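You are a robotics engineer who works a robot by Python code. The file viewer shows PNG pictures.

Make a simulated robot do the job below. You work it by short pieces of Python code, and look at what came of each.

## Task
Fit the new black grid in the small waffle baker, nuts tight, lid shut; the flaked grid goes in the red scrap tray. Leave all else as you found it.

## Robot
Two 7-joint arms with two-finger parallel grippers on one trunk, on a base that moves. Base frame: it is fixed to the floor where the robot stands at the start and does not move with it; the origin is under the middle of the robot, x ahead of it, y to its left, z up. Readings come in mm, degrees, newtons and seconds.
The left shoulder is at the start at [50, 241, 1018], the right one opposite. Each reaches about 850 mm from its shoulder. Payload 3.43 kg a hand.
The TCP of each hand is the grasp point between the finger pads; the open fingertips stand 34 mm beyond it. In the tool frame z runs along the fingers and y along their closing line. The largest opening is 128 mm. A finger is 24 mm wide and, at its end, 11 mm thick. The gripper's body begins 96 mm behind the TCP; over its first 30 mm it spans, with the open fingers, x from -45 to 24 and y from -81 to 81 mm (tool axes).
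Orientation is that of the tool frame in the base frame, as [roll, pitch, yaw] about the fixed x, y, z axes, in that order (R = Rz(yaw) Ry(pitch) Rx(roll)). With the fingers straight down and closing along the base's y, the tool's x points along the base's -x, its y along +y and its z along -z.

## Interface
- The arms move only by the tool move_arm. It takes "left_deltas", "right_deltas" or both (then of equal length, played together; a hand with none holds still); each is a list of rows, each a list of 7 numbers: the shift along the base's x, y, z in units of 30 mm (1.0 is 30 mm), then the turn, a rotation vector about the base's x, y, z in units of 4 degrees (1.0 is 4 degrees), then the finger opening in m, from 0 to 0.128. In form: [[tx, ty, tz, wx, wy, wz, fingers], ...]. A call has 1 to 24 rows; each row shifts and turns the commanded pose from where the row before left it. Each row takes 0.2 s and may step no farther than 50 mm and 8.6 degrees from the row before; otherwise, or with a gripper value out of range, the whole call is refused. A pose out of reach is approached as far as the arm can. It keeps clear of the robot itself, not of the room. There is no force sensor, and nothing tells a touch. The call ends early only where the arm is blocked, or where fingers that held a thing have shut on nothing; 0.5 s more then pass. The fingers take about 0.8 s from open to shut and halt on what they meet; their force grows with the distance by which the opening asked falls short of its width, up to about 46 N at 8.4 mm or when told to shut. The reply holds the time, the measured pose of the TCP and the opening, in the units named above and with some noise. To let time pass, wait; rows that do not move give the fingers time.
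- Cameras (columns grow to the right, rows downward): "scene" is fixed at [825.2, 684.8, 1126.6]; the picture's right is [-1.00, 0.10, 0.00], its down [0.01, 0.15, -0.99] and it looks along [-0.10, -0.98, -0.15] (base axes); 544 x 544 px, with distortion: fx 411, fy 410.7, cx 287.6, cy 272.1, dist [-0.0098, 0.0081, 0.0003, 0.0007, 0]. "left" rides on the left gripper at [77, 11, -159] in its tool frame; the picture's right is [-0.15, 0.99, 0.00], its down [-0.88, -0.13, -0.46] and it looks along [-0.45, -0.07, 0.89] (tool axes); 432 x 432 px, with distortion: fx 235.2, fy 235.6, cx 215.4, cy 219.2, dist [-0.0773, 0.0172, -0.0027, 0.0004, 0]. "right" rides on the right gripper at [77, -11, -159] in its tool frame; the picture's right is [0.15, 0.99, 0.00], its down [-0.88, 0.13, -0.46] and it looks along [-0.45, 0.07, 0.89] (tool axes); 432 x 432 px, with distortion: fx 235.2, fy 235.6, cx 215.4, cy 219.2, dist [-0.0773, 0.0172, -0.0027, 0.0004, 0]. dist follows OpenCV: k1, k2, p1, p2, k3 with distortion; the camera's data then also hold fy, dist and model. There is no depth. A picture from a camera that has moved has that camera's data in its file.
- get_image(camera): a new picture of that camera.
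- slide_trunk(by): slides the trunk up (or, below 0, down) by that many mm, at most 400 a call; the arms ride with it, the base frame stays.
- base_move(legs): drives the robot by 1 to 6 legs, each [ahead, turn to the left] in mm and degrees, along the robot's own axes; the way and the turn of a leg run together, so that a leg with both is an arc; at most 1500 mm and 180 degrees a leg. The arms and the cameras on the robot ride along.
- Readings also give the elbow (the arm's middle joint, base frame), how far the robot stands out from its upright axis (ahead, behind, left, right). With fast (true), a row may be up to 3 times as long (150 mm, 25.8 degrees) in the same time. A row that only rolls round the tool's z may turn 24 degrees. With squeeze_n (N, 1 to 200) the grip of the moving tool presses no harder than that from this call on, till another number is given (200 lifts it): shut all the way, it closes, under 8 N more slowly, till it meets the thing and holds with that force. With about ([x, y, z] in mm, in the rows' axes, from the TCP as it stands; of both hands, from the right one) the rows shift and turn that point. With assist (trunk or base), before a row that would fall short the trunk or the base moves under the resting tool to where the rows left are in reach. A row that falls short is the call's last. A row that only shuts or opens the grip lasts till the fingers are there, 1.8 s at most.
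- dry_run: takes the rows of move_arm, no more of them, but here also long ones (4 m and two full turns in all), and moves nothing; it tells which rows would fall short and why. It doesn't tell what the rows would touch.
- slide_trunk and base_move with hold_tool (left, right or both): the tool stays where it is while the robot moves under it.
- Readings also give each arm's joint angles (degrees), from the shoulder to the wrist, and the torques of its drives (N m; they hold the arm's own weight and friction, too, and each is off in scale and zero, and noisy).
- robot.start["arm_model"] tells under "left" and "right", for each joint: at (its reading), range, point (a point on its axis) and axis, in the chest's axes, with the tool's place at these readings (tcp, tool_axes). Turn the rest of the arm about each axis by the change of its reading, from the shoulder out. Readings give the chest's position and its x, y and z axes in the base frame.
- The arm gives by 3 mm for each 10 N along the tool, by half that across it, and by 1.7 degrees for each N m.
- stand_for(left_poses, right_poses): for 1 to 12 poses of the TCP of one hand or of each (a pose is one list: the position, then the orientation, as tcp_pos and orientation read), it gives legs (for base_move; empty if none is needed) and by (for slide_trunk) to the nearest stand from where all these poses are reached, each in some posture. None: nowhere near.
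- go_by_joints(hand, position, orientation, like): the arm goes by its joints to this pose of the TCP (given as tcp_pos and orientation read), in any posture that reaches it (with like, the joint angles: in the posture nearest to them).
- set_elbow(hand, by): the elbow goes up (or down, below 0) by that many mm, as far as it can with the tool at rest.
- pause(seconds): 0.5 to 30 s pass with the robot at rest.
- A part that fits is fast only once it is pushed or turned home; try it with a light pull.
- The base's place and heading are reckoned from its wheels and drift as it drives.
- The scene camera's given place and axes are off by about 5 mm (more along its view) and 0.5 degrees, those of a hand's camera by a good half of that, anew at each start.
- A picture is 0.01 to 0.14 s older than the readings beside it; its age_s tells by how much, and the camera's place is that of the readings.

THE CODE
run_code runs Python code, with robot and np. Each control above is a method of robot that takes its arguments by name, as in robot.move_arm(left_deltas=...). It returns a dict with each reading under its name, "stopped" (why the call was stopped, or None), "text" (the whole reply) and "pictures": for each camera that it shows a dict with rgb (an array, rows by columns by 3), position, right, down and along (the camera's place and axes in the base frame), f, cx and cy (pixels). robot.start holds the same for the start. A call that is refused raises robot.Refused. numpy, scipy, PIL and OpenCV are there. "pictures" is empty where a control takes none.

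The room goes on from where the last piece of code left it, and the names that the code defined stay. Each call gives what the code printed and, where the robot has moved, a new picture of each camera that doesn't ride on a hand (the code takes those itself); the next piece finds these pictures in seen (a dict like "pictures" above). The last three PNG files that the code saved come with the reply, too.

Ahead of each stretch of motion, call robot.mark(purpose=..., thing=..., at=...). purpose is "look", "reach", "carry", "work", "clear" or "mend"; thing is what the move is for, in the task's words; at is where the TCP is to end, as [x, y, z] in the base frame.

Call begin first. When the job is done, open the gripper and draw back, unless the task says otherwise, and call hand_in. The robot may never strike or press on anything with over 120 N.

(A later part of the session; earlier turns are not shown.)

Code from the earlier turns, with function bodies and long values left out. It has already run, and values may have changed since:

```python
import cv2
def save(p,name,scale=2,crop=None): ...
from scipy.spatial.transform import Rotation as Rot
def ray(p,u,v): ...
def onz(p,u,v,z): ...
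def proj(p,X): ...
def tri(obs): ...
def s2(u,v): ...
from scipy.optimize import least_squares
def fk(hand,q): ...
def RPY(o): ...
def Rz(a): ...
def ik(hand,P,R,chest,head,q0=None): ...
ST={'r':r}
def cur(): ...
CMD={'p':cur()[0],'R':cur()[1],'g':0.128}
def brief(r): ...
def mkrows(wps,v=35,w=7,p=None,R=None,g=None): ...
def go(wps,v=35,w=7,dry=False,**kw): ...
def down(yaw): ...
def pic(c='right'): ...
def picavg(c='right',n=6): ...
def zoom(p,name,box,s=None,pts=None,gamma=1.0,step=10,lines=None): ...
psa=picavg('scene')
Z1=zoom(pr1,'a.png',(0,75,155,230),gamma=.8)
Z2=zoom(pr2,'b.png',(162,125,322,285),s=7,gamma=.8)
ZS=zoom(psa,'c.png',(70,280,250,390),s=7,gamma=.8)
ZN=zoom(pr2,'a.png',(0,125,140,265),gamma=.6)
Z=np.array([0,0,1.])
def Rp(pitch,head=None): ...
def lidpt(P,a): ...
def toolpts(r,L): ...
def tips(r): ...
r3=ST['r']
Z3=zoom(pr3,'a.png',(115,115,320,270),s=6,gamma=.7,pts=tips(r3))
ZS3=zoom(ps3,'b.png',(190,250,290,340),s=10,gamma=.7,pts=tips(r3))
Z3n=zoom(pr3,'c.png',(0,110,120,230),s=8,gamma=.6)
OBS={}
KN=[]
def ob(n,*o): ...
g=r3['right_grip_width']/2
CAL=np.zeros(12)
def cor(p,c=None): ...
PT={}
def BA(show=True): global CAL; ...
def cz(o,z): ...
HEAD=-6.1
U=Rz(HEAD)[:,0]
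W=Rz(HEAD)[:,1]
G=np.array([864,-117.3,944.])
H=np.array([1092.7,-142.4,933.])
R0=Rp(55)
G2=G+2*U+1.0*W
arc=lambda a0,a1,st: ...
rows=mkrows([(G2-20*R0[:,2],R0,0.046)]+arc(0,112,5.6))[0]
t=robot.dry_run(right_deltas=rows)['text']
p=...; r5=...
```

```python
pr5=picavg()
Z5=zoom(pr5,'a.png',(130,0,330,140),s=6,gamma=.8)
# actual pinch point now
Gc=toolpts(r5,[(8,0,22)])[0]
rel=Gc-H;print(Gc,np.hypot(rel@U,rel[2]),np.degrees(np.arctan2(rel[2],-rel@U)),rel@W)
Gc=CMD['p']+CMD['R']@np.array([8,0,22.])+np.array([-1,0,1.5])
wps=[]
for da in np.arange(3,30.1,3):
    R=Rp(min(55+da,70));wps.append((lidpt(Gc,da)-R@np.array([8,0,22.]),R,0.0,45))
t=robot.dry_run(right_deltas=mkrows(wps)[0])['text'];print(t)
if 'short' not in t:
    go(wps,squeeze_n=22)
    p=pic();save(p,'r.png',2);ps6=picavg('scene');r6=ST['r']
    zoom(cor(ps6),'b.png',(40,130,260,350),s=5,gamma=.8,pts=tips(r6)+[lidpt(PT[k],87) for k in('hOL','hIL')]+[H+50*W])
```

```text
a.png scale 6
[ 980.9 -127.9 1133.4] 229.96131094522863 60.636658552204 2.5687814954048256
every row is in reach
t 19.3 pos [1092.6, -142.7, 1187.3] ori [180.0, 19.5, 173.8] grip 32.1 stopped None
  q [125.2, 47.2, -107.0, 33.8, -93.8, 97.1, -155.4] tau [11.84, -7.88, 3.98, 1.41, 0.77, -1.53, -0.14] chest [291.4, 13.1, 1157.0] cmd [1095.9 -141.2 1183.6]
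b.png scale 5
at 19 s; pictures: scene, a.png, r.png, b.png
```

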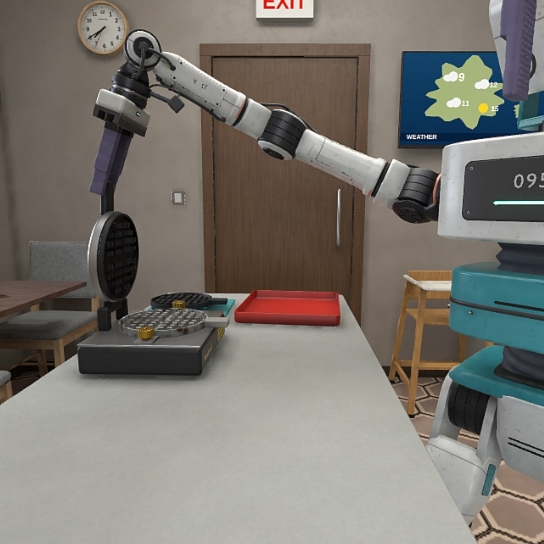

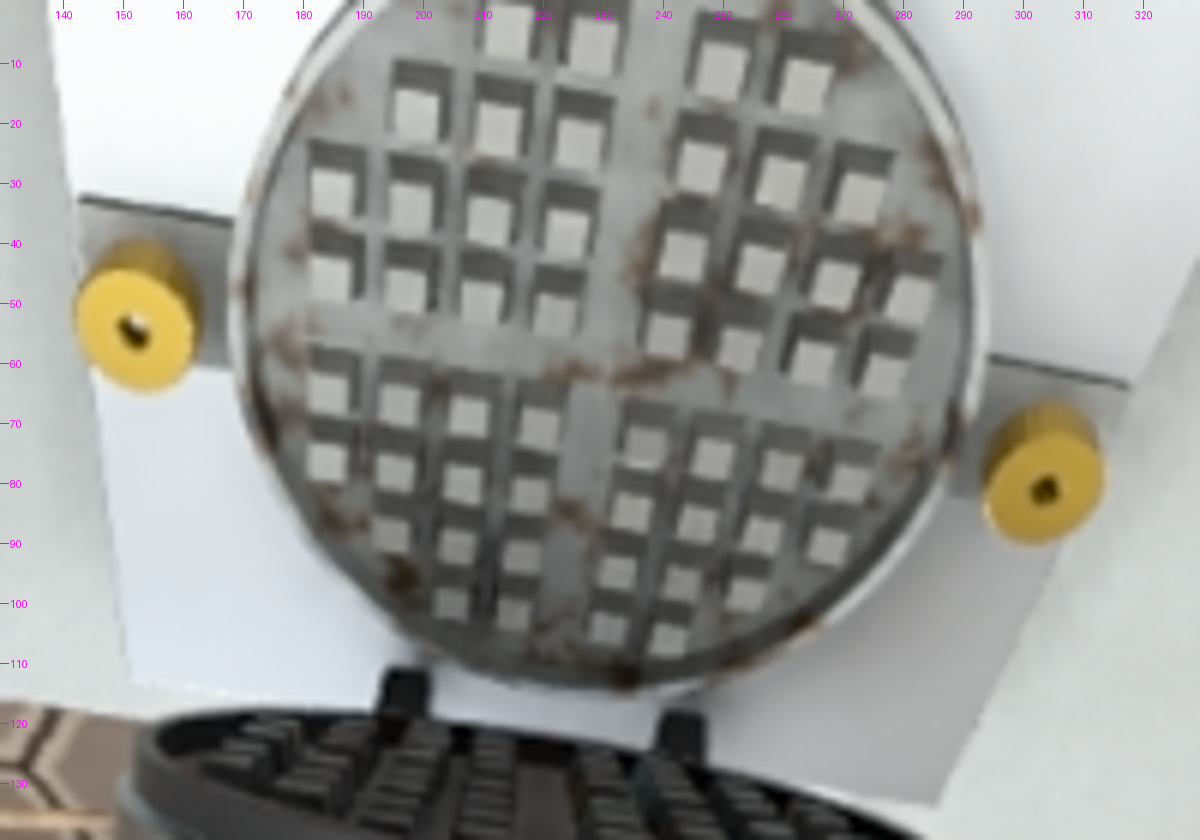

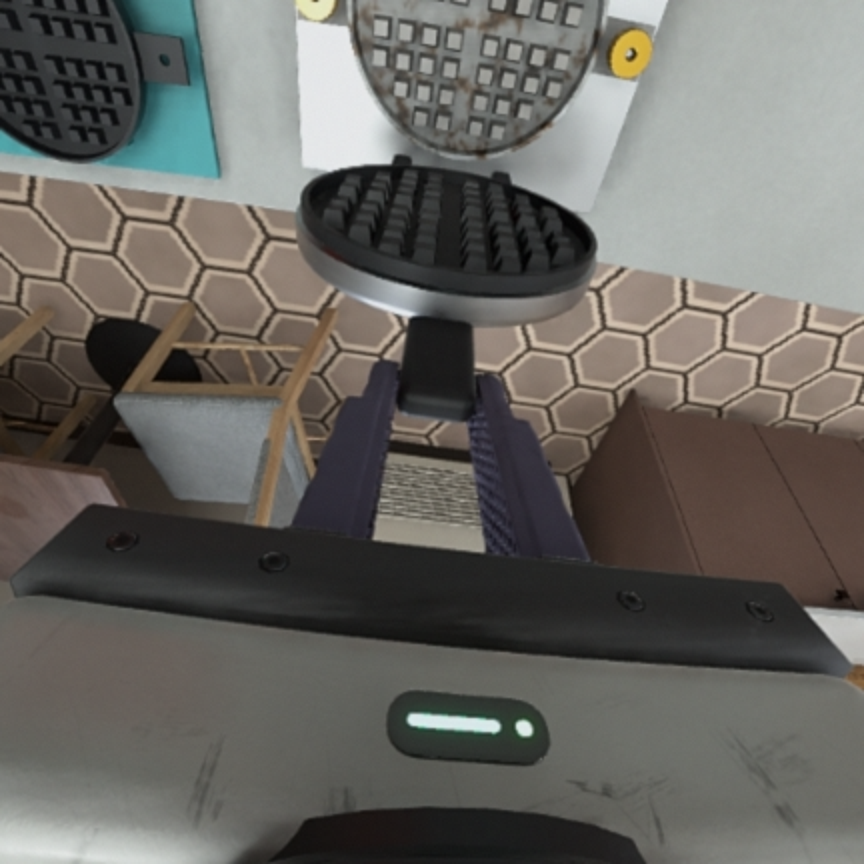

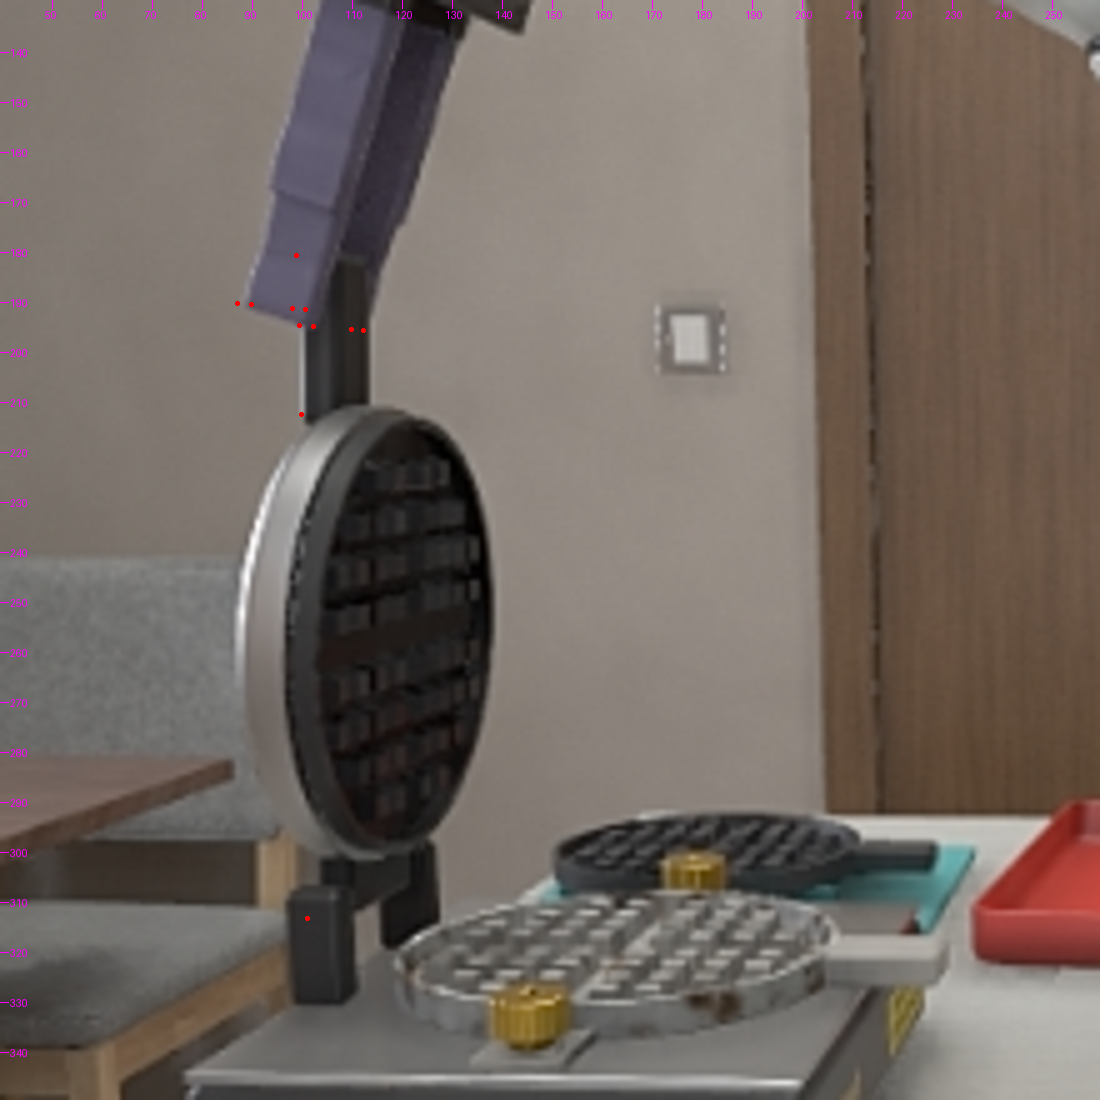

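```python
pr6=picavg()
Lp=np.array([9,0,24.])
Gc=CMD['p']+CMD['R']@Lp+np.array([0,0,2.])
wps=[]
for da in np.arange(2,14.1,2):
    R=Rp(70-da*0.65);wps.append((lidpt(Gc,da)-R@Lp,R,0.0,45))
t=robot.dry_run(right_deltas=mkrows(wps)[0])['text'];print(t)
if 'short' not in t:
    go(wps,squeeze_n=14)
    p=pic();save(p,'r.png',2);ps7=picavg('scene');r7=ST['r']
    zoom(cor(ps7),'b.png',(20,130,260,390),s=4,gamma=.8,pts=tips(r7)+[lidpt(PT[k],100) for k in('hOL','hIL')]+[H+50*W,PT['FL'],PT['BL']])
```

```text
every row is in reach
t 21.1 pos [1144.3, -148.3, 1180.9] ori [-180.0, 28.6, 173.8] grip 31.9 stopped None
  q [121.4, 44.9, -106.8, 27.1, -96.1, 85.5, -159.0] tau [12.75, -8.34, 3.66, 1.06, 0.83, -1.24, -0.2] chest [291.8, 13.0, 1157.1] cmd [1146.4 -146.6 1177.9]
b.png scale 4
at 21 s; pictures: scene, r.png, b.png
```

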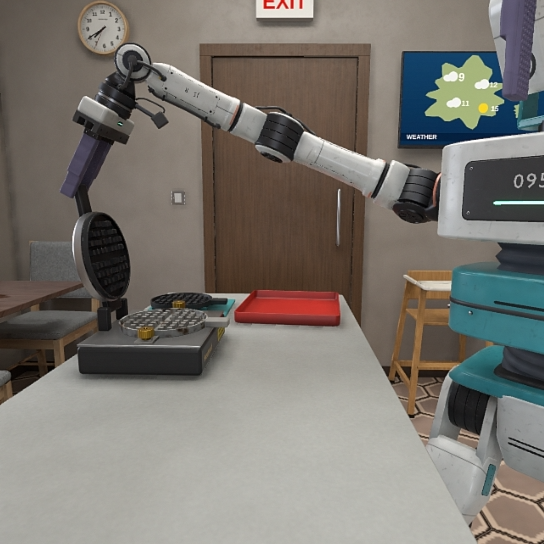

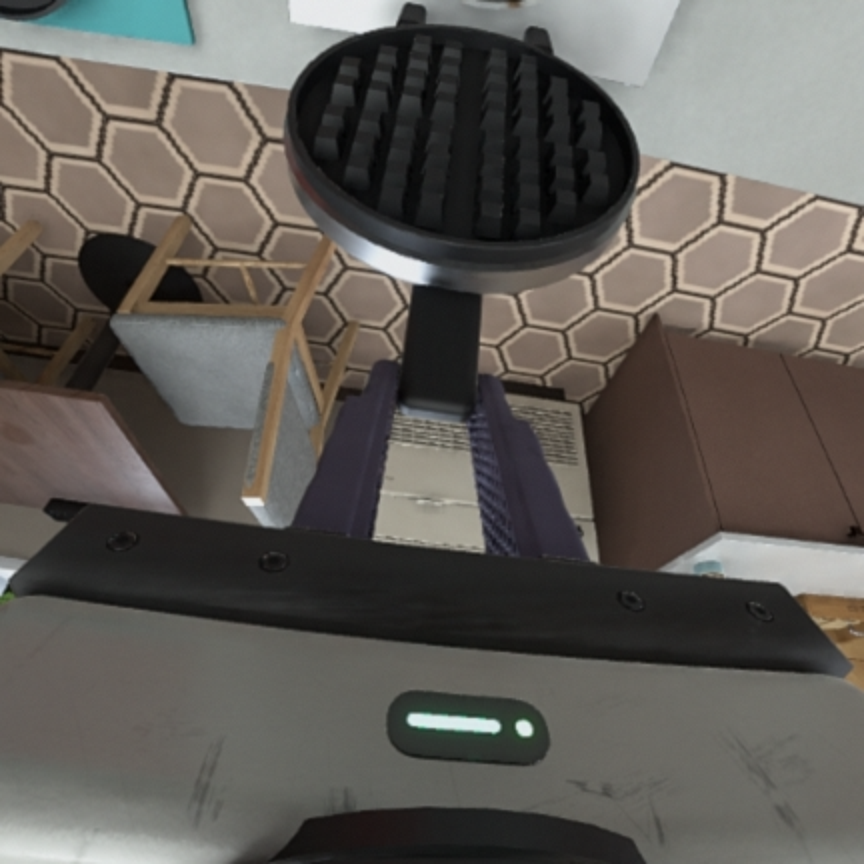

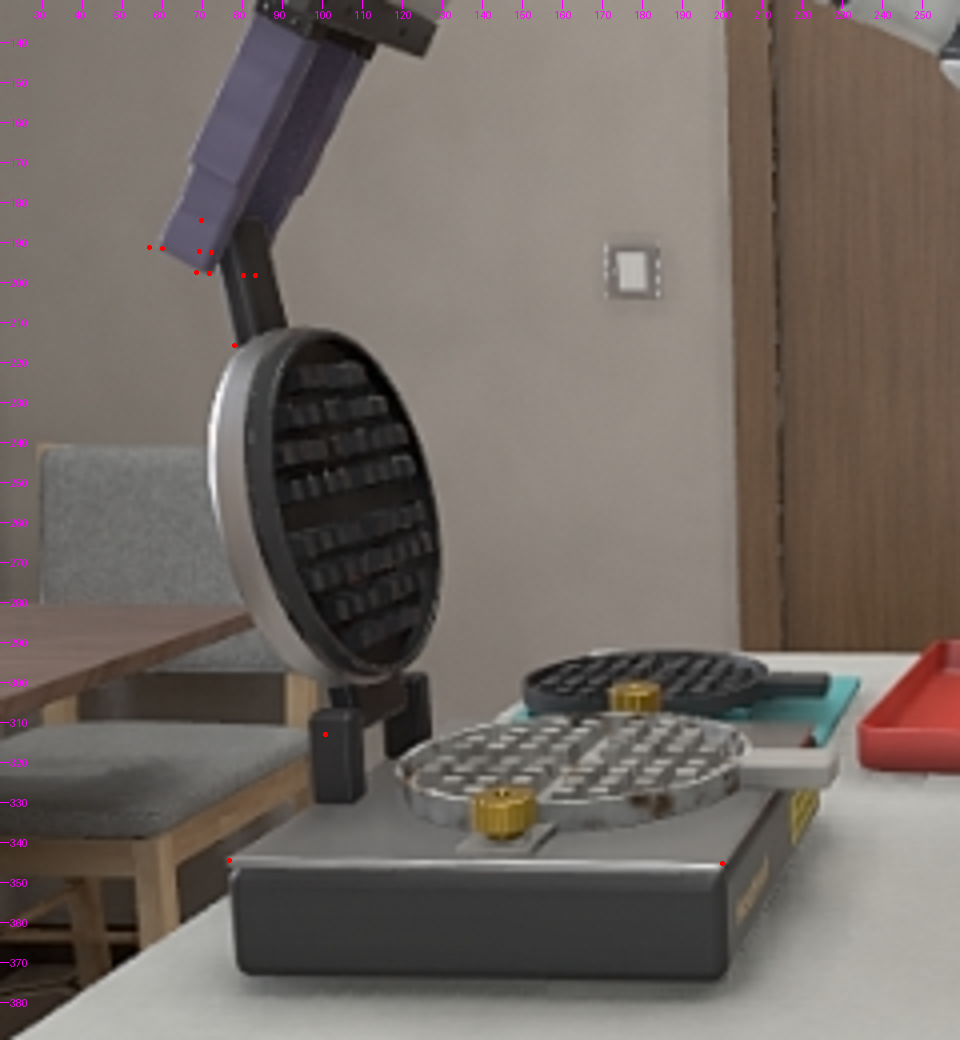

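```python
Lp=np.array([10,0,23.])
Gc=CMD['p']+CMD['R']@Lp+np.array([0,0,1.5])
wps=[]
for da in np.arange(1.5,6.1,1.5):
    R=Rp(60.9-da*0.8);wps.append((lidpt(Gc,da)-R@Lp,R,0.0,45))
t=robot.dry_run(right_deltas=mkrows(wps)[0])['text'];print(t)
if 'short' not in t:
    go(wps,squeeze_n=9)
    p=pic();save(p,'r.png',2);ps8=picavg('scene');r8=ST['r']
    zoom(cor(ps8),'b.png',(20,130,260,390),s=4,gamma=.8,pts=tips(r8)+[lidpt(PT[k],105) for k in('hOL','hIL')]+[H+50*W,PT['FL'],PT['BL']])
```

```text
every row is in reach
t 22.3 pos [1164.3, -150.3, 1176.1] ori [-179.9, 33.9, 173.9] grip 31.9 stopped None
  q [120.5, 47.6, -107.3, 32.0, -98.3, 79.1, -156.1] tau [12.38, -7.54, 3.73, 1.59, 0.84, -1.32, -0.13] chest [291.3, 12.9, 1157.0] cmd [1167.  -148.8 1172. ]
b.png scale 4
at 22 s; pictures: scene, r.png, b.png
```

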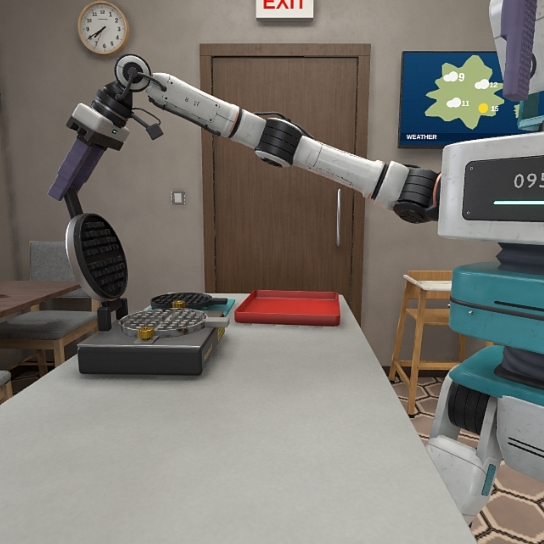

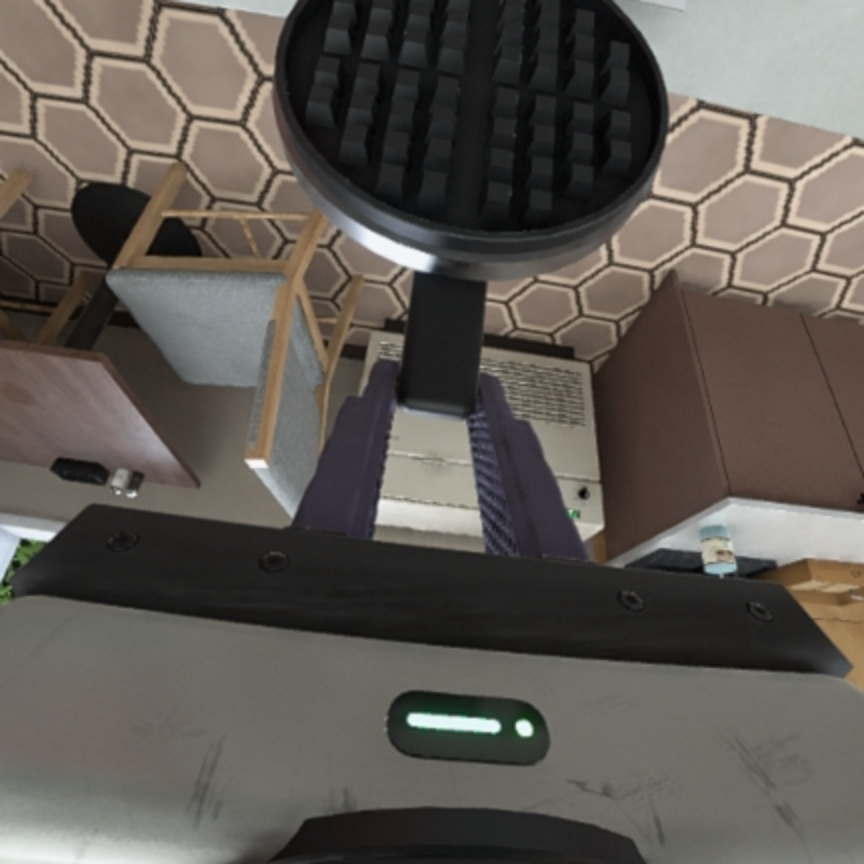

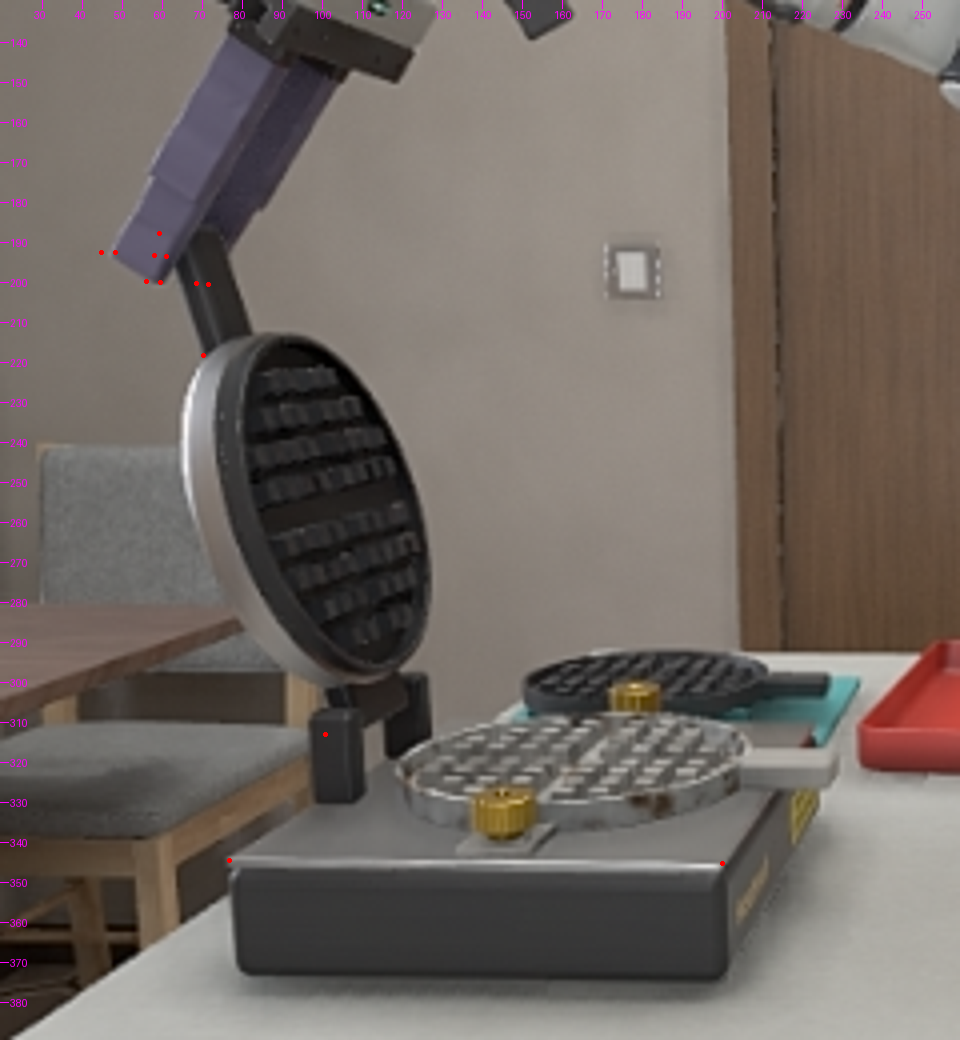

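```python
ob('nutR',Z5(134,331));ob('nutL',Z5(1045,488),ZS(530,340));ob('BL',Z5(937,806));ob('BR',Z5(132,682),Z2(48,910))
ob('earR',Z5(79,201),Z2(75,514));
BA()
robot.mark(purpose='clear',thing='lid',at=[1075,-125,1185])
go([(None,None,0.052)],squeeze_n=200)
nL=PT['nutL']
wps=[(CMD['p']-35*U+8*Z,None,0.052,20),((1075,-120,1180),Rp(68),0.052),((1020,-60,1110),down(165),0.05)]
t=robot.dry_run(right_deltas=mkrows(wps+[((nL[0],nL[1],1010),down(140),0.05)])[0])['text'];print(t)
if 'short' not in t:
    robot.mark(purpose='reach',thing='left nut',at=[nL[0],nL[1],949])
    go(wps+[((nL[0],nL[1],1010),down(140),0.05,28)])
    print(ST['r']['text'])
    pr9=picavg();r9=ST['r'];save(pr9,'r.png',2);ps9=picavg('scene')
    zoom(cor(ps9),'b.png',(20,130,260,390),s=4,gamma=.8,pts=tips(r9)+[lidpt(PT[k],105) for k in('hOL','hIL')]+[H+50*W,PT['FL'],PT['BL']])
```

```text
cal [0.48, 0.38, -1.67, -0.15, -0.3, -0.26, 1.24, -0.34, 8.54, 0.0, -0.13, -0.71] rms 0.7916709351818106
FR [ 880.  -242.2  896.7] [[-0.1, -0.0], [0.3, 0.1], [-0.1, -0.1]]
FL [905.6  -0.6 897.4] [[-0.1, 0.0], [-0.3, -0.5], [0.1, -0.4]]
BL [1113.8  -21.7  895.2] [[-0.2, 0.1], [0.1, 0.1], [0.2, 0.1]]
nutR [ 976.5 -233.6  924.1] [[0.2, -0.1], [0.2, -0.3], [-0.2, 0.3]]
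hIR [ 908.5 -134.1  949. ] [[-0.2, 1.2], [0.3, -0.2], [-0.3, -0.1]]
hIL [ 909.6 -109.7  949.9] [[-0.2, 0.4], [0.6, -0.3], [-0.0, 0.1], [-0.5, -0.0]]
hOR [ 848.1 -127.9  952.1] [[-0.7, -0.5], [1.0, 0.3], [0.0, -0.2]]
hOL [ 851.3 -103.6  951.4] [[-0.4, 0.1], [0.8, 0.6], [0.3, -0.2], [-0.1, -0.5]]
postR [1086.9 -181.9  939.8] [[-0.1, -0.1], [0.2, -0.3], [-0.2, 0.1], [-0.1, 0.2]]
postL [1096.1 -103.4  938.9] [[-0.2, -0.0], [-0.2, -0.4], [-0.2, -0.1], [0.5, 0.0]]
tealFL [ 890.9 -341.3  844. ] [[0.2, 0.1], [-0.2, -0.1]]
tealBL [1116.  -364.8  844.2] [[-0.2, -0.1], [0.2, 0.1]]
lab1 [ 878.8 -227.7  880.4] [[-0.1, 0.0], [0.1, -0.0], [-0.1, -0.1]]
lab2 [ 879.3 -229.3  854.2] [[0.2, 0.2], [-0.2, 0.0]]
lab3 [ 887.5 -148.1  880. ] [[-0.3, -0.1], [0.8, 0.1]]
nutL [1000.4  -28.4  920.1] [[-0.0, 0.3], [0.5, 0.2]]
BR [1089.3 -265.1  895.5] [[0.0, 0.2], [-0.0, -0.3]]
earR [ 962.9 -249.7  895.9] [[0.0, 0.2], [-0.0, -0.4]]
[[1.6, 0.7], [0.2, 0.0], [-0.6, 1.1], [-0.0, 0.1], [-0.2, 0.6]]
t 23.2 pos [1166.2, -145.5, 1172.3] ori [-180.0, 34.0, 174.4] grip 51.7 stopped None
  q [120.2, 47.6, -107.2, 32.2, -98.0, 78.7, -156.3] tau [12.63, -4.68, 3.13, -0.09, -0.21, -0.49, -0.02] chest [293.3, 12.8, 1157.8] cmd [1167.  -148.8 1172. ]
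every row is in reach
t 26.0 pos [997.4, -26.4, 1010.9] ori [180.0, 0.2, 139.9] grip 48.9 stopped None
  q [109.8, 52.5, -107.2, 62.1, -79.0, 94.4, -95.0] tau [13.8, -2.42, 5.61, -0.84, 0.12, -0.02, -0.03] chest [293.1, 12.8, 1157.4] cmd [1000.4  -28.4 1010. ]
clock: 26.0
left_tcp_pos: [578.3, 422.6, 1248.9]
left_orientation: [179.9, 0.0, -143.3]
left_grip_width: 128.2
left_joint angles: [130.4, 21.5, -95.2, 62.1, -59.9, 115.4, -134.2]
left_joint torques: [15.35, 1.73, 4.97, -2.68, 0.2, -0.13, -0.1]
left_elbow: [310.7, 449.2, 1347.3]
right_tcp_pos: [997.4, -26.4, 1010.9]
right_orientation: [180.0, 0.2, 139.9]
right_grip_width: 48.9
right_joint angles: [109.8, 52.5, -107.2, 62.1, -79.0, 94.4, -95.0]
right_joint torques: [13.8, -2.42, 5.61, -0.84, 0.12, -0.02, -0.03]
right_elbow: [769.9, -224.8, 1222.1]
right joints allow a turn about the tool's z of: [270.0, -70.0]
trunk travel left (down, up): [-328.0, 73.0]
robot x, y, heading: [291.0, 12.6, 36.7]
stands out: [611.0, 280.0, 402.0, 540.0]
chest position: [293.1, 12.8, 1157.4]
chest axes: [[0.8019, 0.5975, 0.0], [-0.5975, 0.8019, -0.0001], [-0.0001, 0.0001, 1.0]]
b.png scale 4
at 26 s; pictures: scene, r.png, b.png
```

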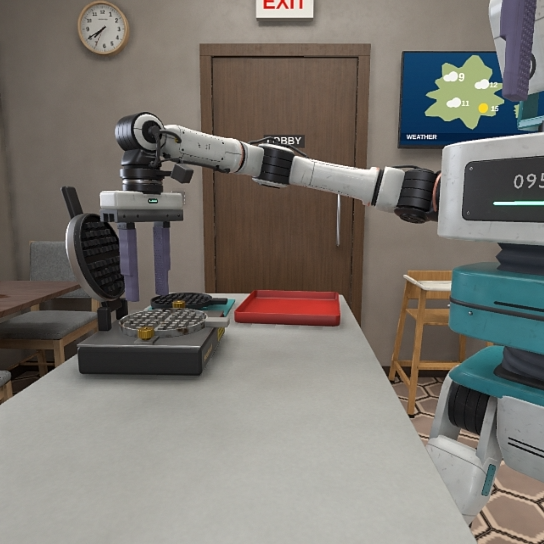

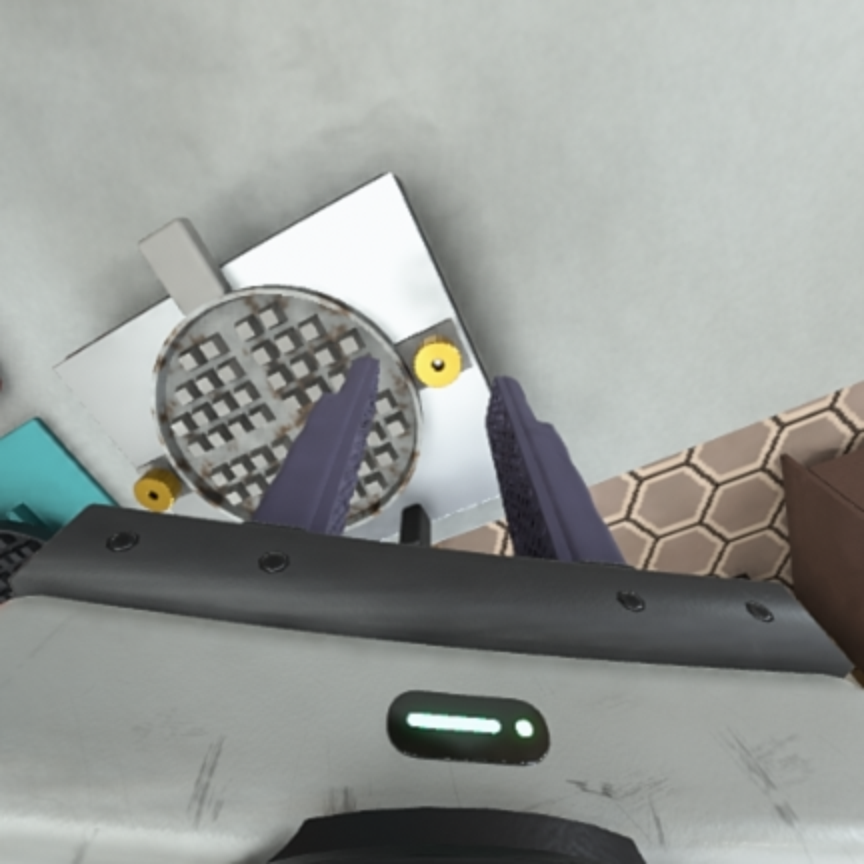

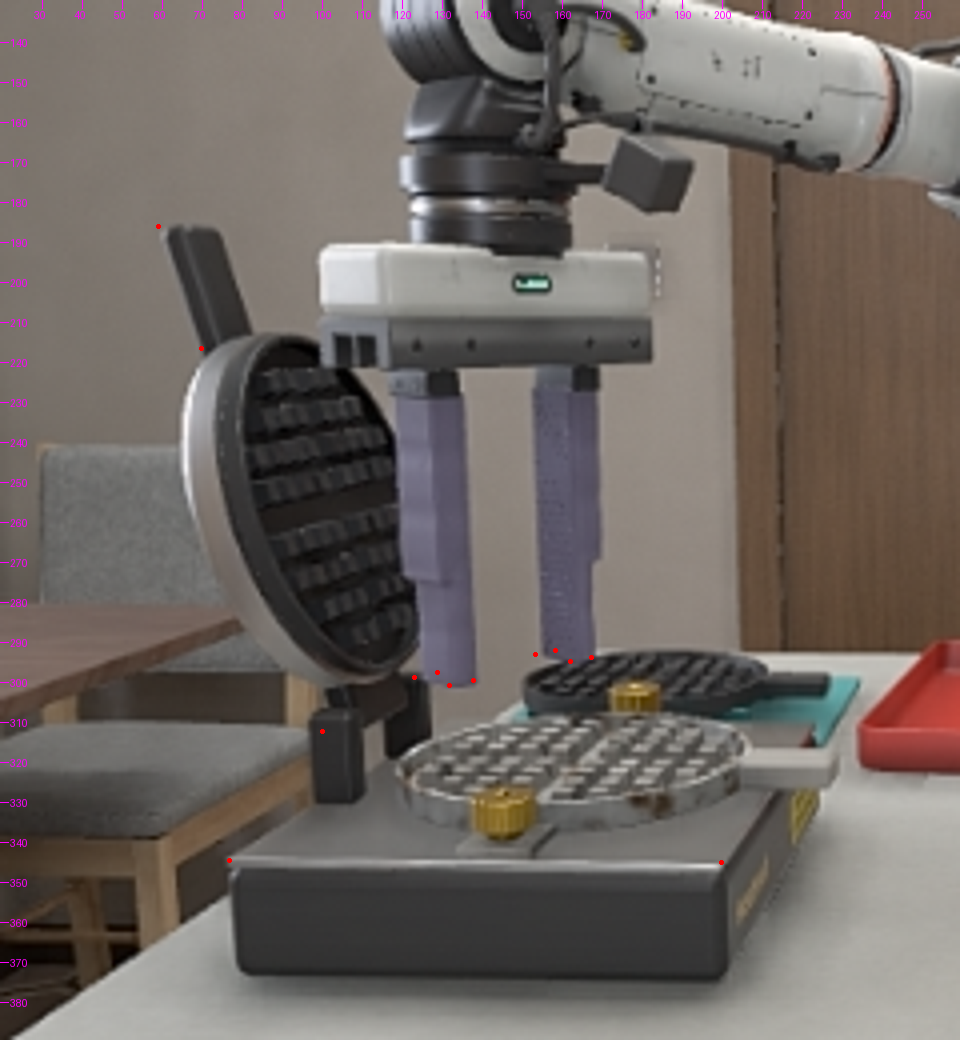

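```python
Z9=zoom(pr9,'a.png',(15,75,265,285),s=5,gamma=.9)
Z9b=zoom(pr9,'b.png',(185,150,245,210),s=16,gamma=1)
ps9=picavg('scene',16)
ZS9=zoom(ps9,'c.png',(115,285,195,350),s=14,gamma=.8)
```

```text
a.png scale 5
b.png scale 16
c.png scale 14
at 26 s; pictures: a.png, b.png, c.png
```

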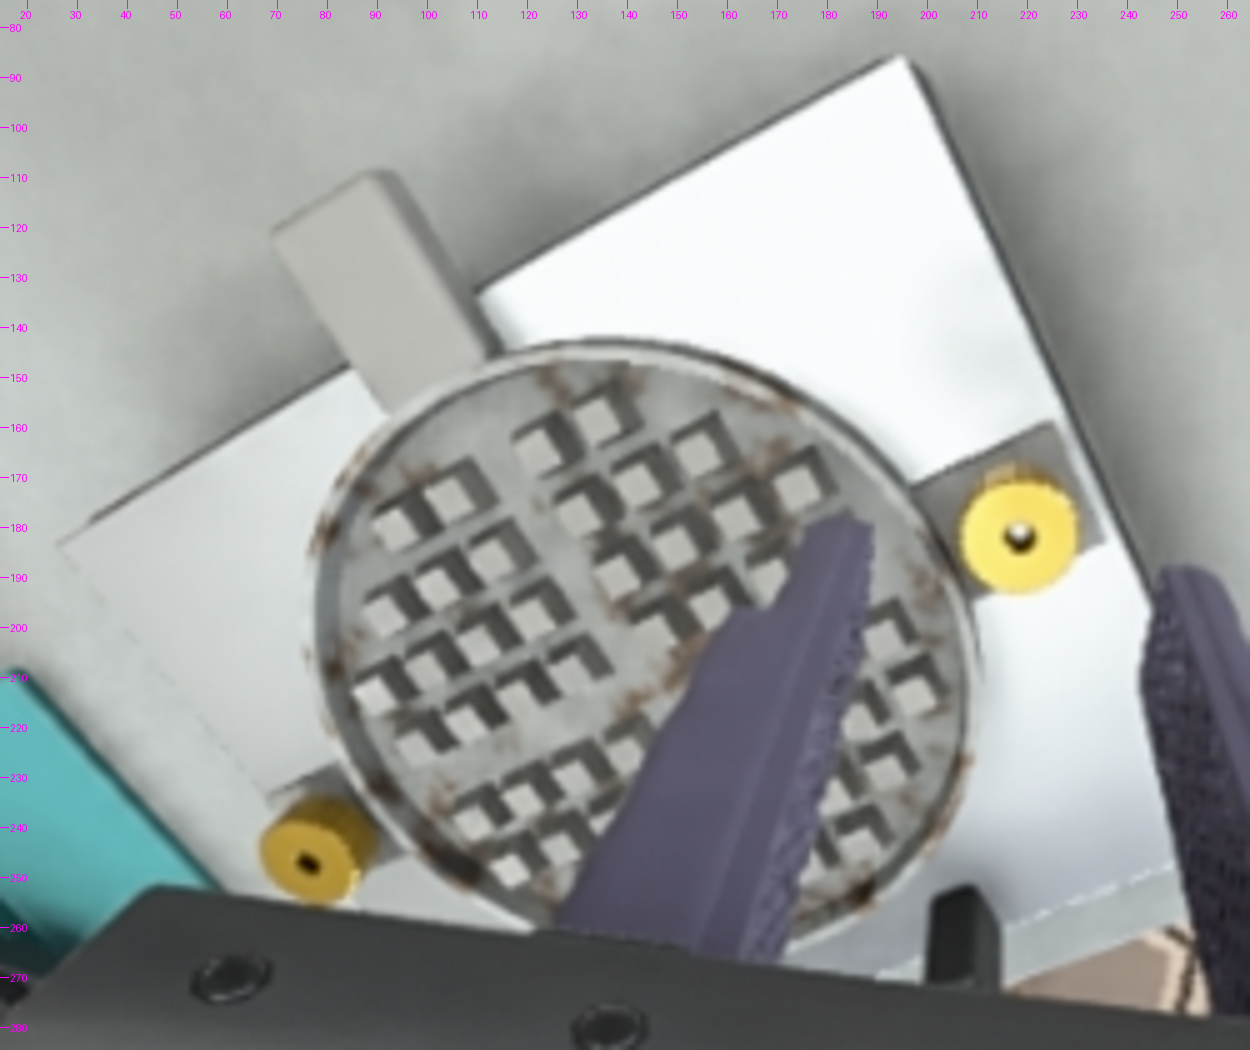

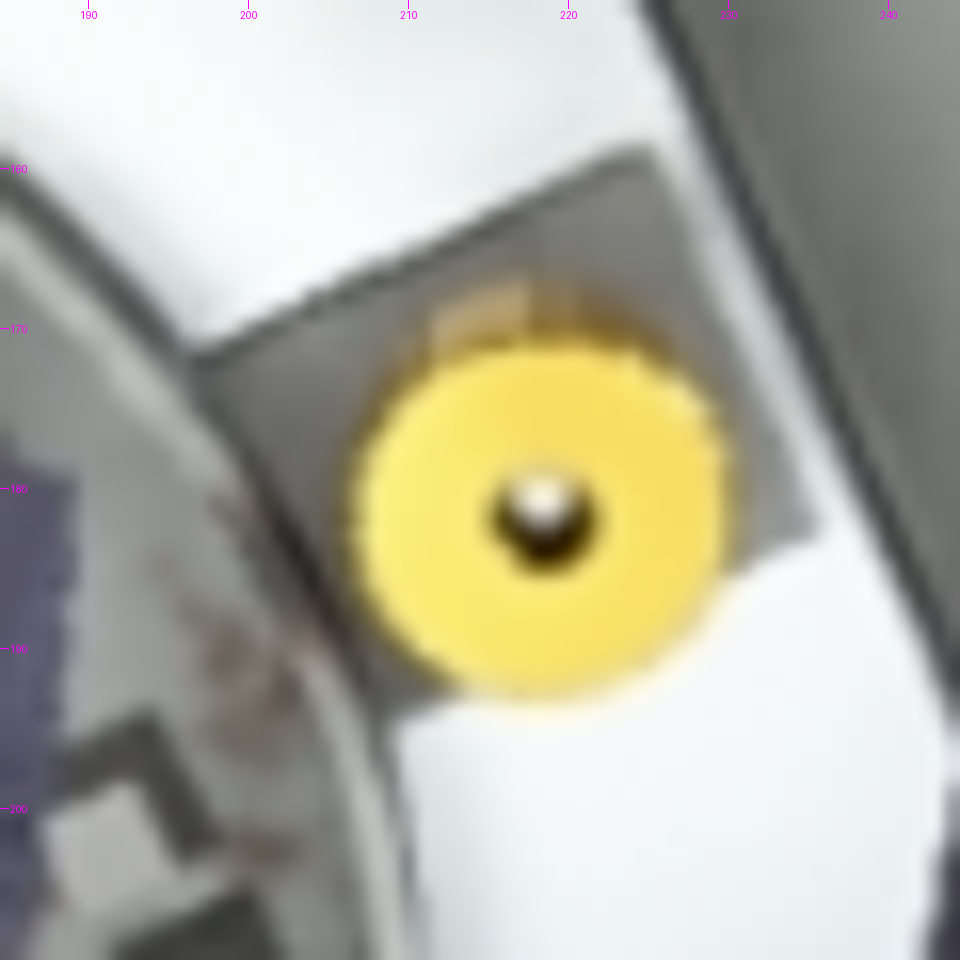

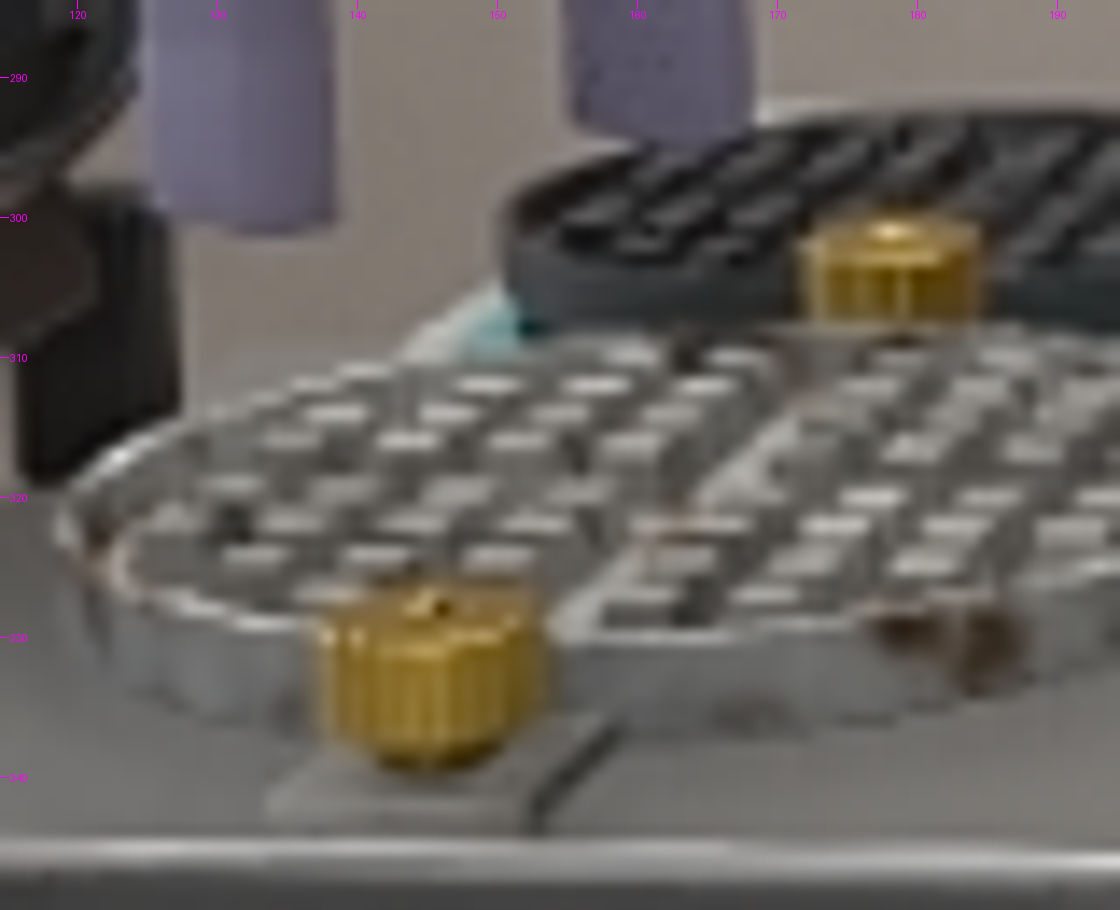

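```python
ob('nutL',Z9b(543,521));ob('nutR',Z9(308,862),ZS9(893,237));ob('FL',Z9(903,55));ob('FR',Z9(57,546));ob('tealFL',Z9(17,672))
OBS['nutL'][1]=ZS9(434,610)
ob('earL1',Z9b(645,158),Z5(1128,390),ZS9(530,800));ob('earL2',Z9b(822,535),ZS9(265,797))
BA()
nL=PT['nutL'].copy()
def yawpath(y0,y1,P0,P1,g,step=8.4):
    n=int(np.ceil(abs(y1-y0)/step));P0=np.array(P0,float);P1=np.array(P1,float)
    return [(P0+(P1-P0)*(i+1)/n,down(y0+(y1-y0)*(i+1)/n),g,50,25) for i in range(n)]
err=cur()[0]-CMD['p'];print(err)
wps=yawpath(140,90,CMD['p'],np.array([nL[0],nL[1],968])-err*[.8,.8,0],0.044)
wps+=yawpath(90,-100,wps[-1][0],wps[-1][0],0.044,22)
t=robot.dry_run(right_deltas=mkrows(wps)[0])['text'];print(t)
if 'short' not in t:
    go(wps[:6]+yawpath(90,30,wps[-1][0],wps[-1][0],0.044,20))
    pr10=picavg();r10=ST['r'];ps10=picavg('scene');save(pr10,'r.png',2)
    Z10=zoom(pr10,'b.png',(185,160,245,220),s=16,gamma=1)
```

```text
cal [0.78, 0.19, -2.83, -0.37, -0.34, -0.22, -1.25, 1.77, -2.32, 0.15, 0.12, -0.68] rms 0.9721405141184661
FR [ 880.9 -242.3  896.3] [[-0.2, -0.1], [0.3, -0.0], [0.2, -0.3], [-0.1, 0.4]]
FL [907.4   2.3 895.8] [[0.7, 0.1], [-0.7, -0.1], [1.3, -1.1], [-1.0, 0.4]]
BL [1117.2  -20.5  893.9] [[-0.2, -0.0], [0.2, 0.1], [0.1, 0.3]]
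nutR [ 979.9 -235.   919.4] [[0.9, 0.0], [-0.1, -0.4], [0.0, 0.8], [-0.3, 0.3], [0.2, 0.4]]
hIR [ 909.4 -133.9  949.4] [[-0.2, 1.1], [0.2, -0.3], [-0.3, -0.1]]
hIL [ 910.8 -109.4  949.9] [[-0.1, 0.5], [0.5, -0.2], [-0.1, -0.2], [-0.4, -0.3]]
hOR [ 848.9 -127.7  952. ] [[-0.8, -0.6], [0.8, 0.3], [0.1, -0.2]]
hOL [ 852.  -103.3  951.1] [[-0.3, -0.0], [0.7, 0.5], [0.1, -0.4], [-0.1, -0.7]]
postR [1089.2 -182.1  940. ] [[-0.3, 0.1], [0.1, -0.3], [-0.1, -0.1], [0.1, -0.2]]
postL [1099.  -103.2  938.8] [[-0.2, 0.2], [-0.3, -0.3], [-0.1, -0.4], [0.5, -0.4]]
tealFL [ 891.9 -342.1  843.1] [[0.2, 0.0], [0.2, -0.3], [-0.2, 0.7]]
tealBL [1117.6 -365.5  845.2] [[-0.3, -0.1], [0.3, 0.1]]
lab1 [ 879.9 -227.9  880.1] [[-0.3, -0.1], [0.4, -0.0], [-0.2, -0.1]]
lab2 [ 880.6 -229.7  853.6] [[0.0, 0.0], [-0.0, 0.0]]
lab3 [ 888.7 -148.1  879.7] [[-0.3, -0.1], [0.7, 0.1]]
nutL [1002.8  -26.8  918.8] [[0.2, 0.9], [0.2, 0.4], [-0.3, -0.0]]
BR [1091.8 -265.9  894.1] [[0.1, 0.3], [-0.1, -0.5]]
earR [ 964.1 -250.2  894.5] [[0.0, 0.3], [-0.0, -0.8]]
earL1 [988.5 -10.  899.7] [[-0.8, -0.1], [0.3, 0.5], [-0.1, 0.3]]
earL2 [1020.3  -12.3  900.4] [[0.1, 0.1], [0.1, 0.0]]
[[1.5, 0.2], [-0.2, -0.5], [-1.0, 0.4], [0.2, -0.1], [-0.1, 0.3]]
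[-3.   2.   0.9]
every row is in reach
t 28.3 pos [1004.6, -25.6, 968.8] ori [179.9, 0.2, 30.1] grip 44.0 stopped None
  q [107.0, 52.1, -111.5, 61.3, -77.2, 88.2, 13.7] tau [13.93, -1.83, 4.87, -1.04, -0.08, -0.01, 0.0] chest [293.3, 12.8, 1158.0] cmd [1005.2  -28.4  968. ]
b.png scale 16
at 28 s; pictures: scene, r.png, b.png
```

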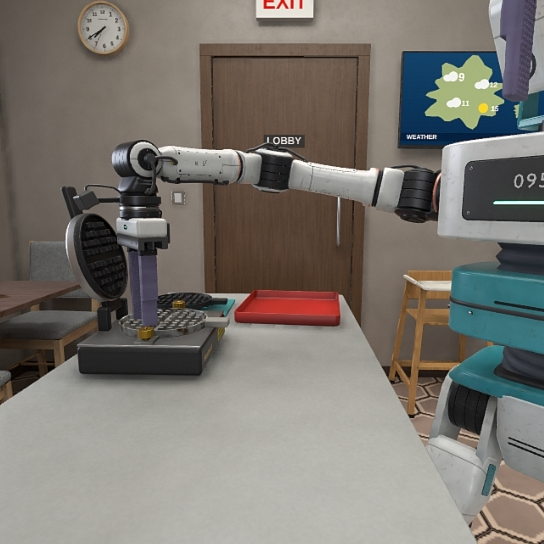

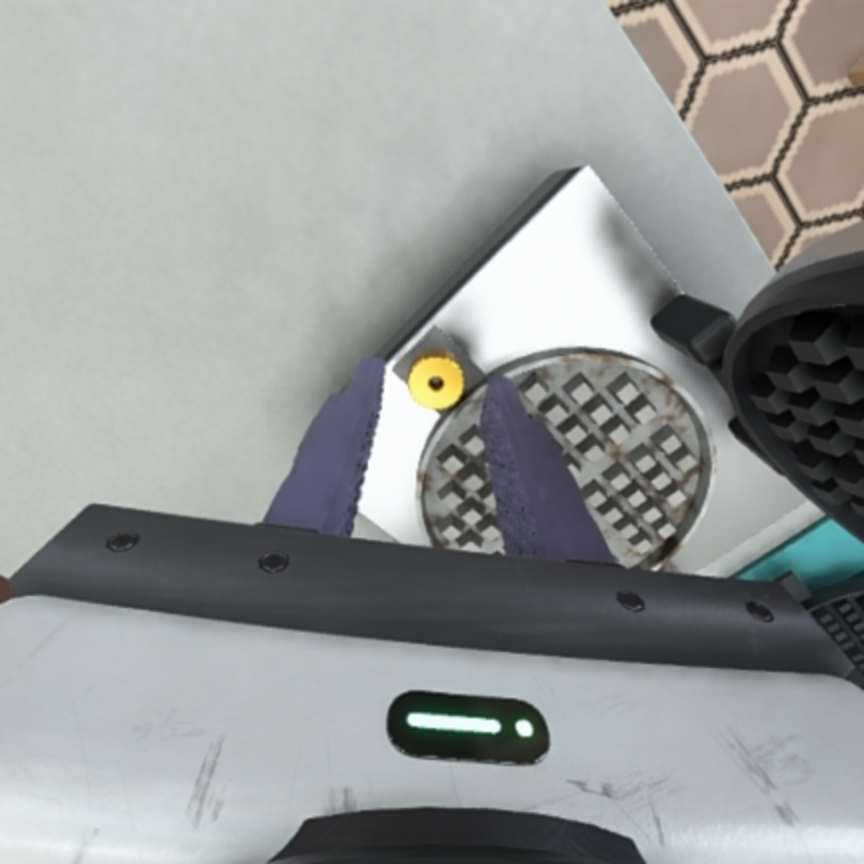

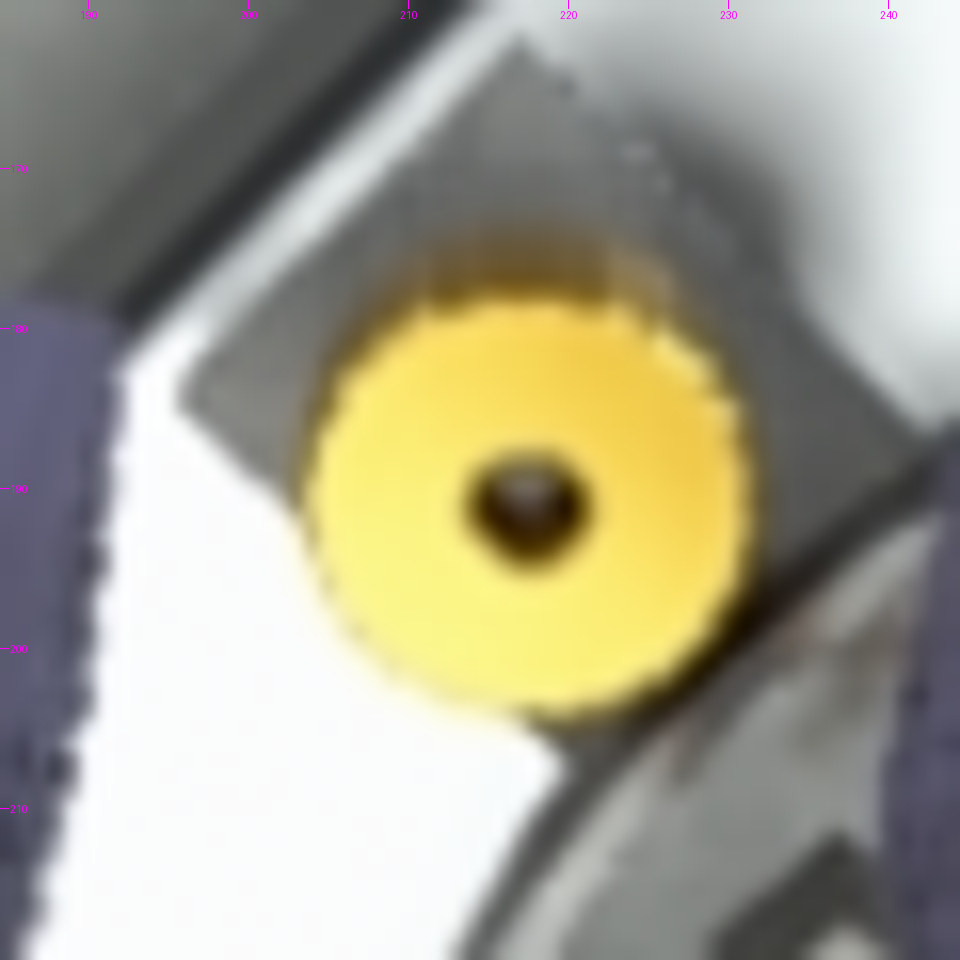

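```python
o10=Z10(528,510)
print(cz(o10,919.5),cz(Z9b(543,521),919.5))
go(yawpath(30,-110,CMD['p'],CMD['p'],0.044,20))
pr11=picavg();r11=ST['r'];ps11=picavg('scene',10)
Z11=zoom(pr11,'b.png',(185,160,245,220),s=16,gamma=1)
ZS11=zoom(cor(ps11),'c.png',(110,290,190,355),s=14,gamma=.8,pts=tips(r11))
save(pr11,'r.png',2)
def shift(pa,pb,box):
    x0,y0,x1,y1=box
    a=np.asarray(pa['rgb'],np.float32).mean(2)[y0:y1,x0:x1];b=np.asarray(pb['rgb'],np.float32).mean(2)[y0:y1,x0:x1]
    return np.round(cv2.findTransformECC(a,b,np.eye(2,3,dtype=np.float32),cv2.MOTION_TRANSLATION,(3,100,1e-6),None,1)[1][:,2].astype(float),2).tolist()
def bshift(p): return shift(psa,p,(72,338,110,385)),shift(psa,p,(180,340,215,385))
print(bshift(ps11),shift(psa,ps11,(240,285,345,330)))
```

```text
[1003.9  -27.2  919.5] [1002.8  -26.3  919.5]
t 30.0 pos [1003.2, -27.0, 969.4] ori [-179.9, 0.0, -110.0] grip 44.0 stopped None
  q [112.8, 50.8, -122.4, 62.0, -70.7, 84.3, 152.9] tau [13.2, -3.65, 5.08, -2.15, 0.09, 0.18, -0.09] chest [293.2, 12.7, 1157.6] cmd [1005.2  -28.4  968. ]
b.png scale 16
c.png scale 14
([-0.04, 0.04], [-0.06, 0.07]) [-0.04, -0.0]
at 30 s; pictures: scene, b.png, c.png, r.png
```

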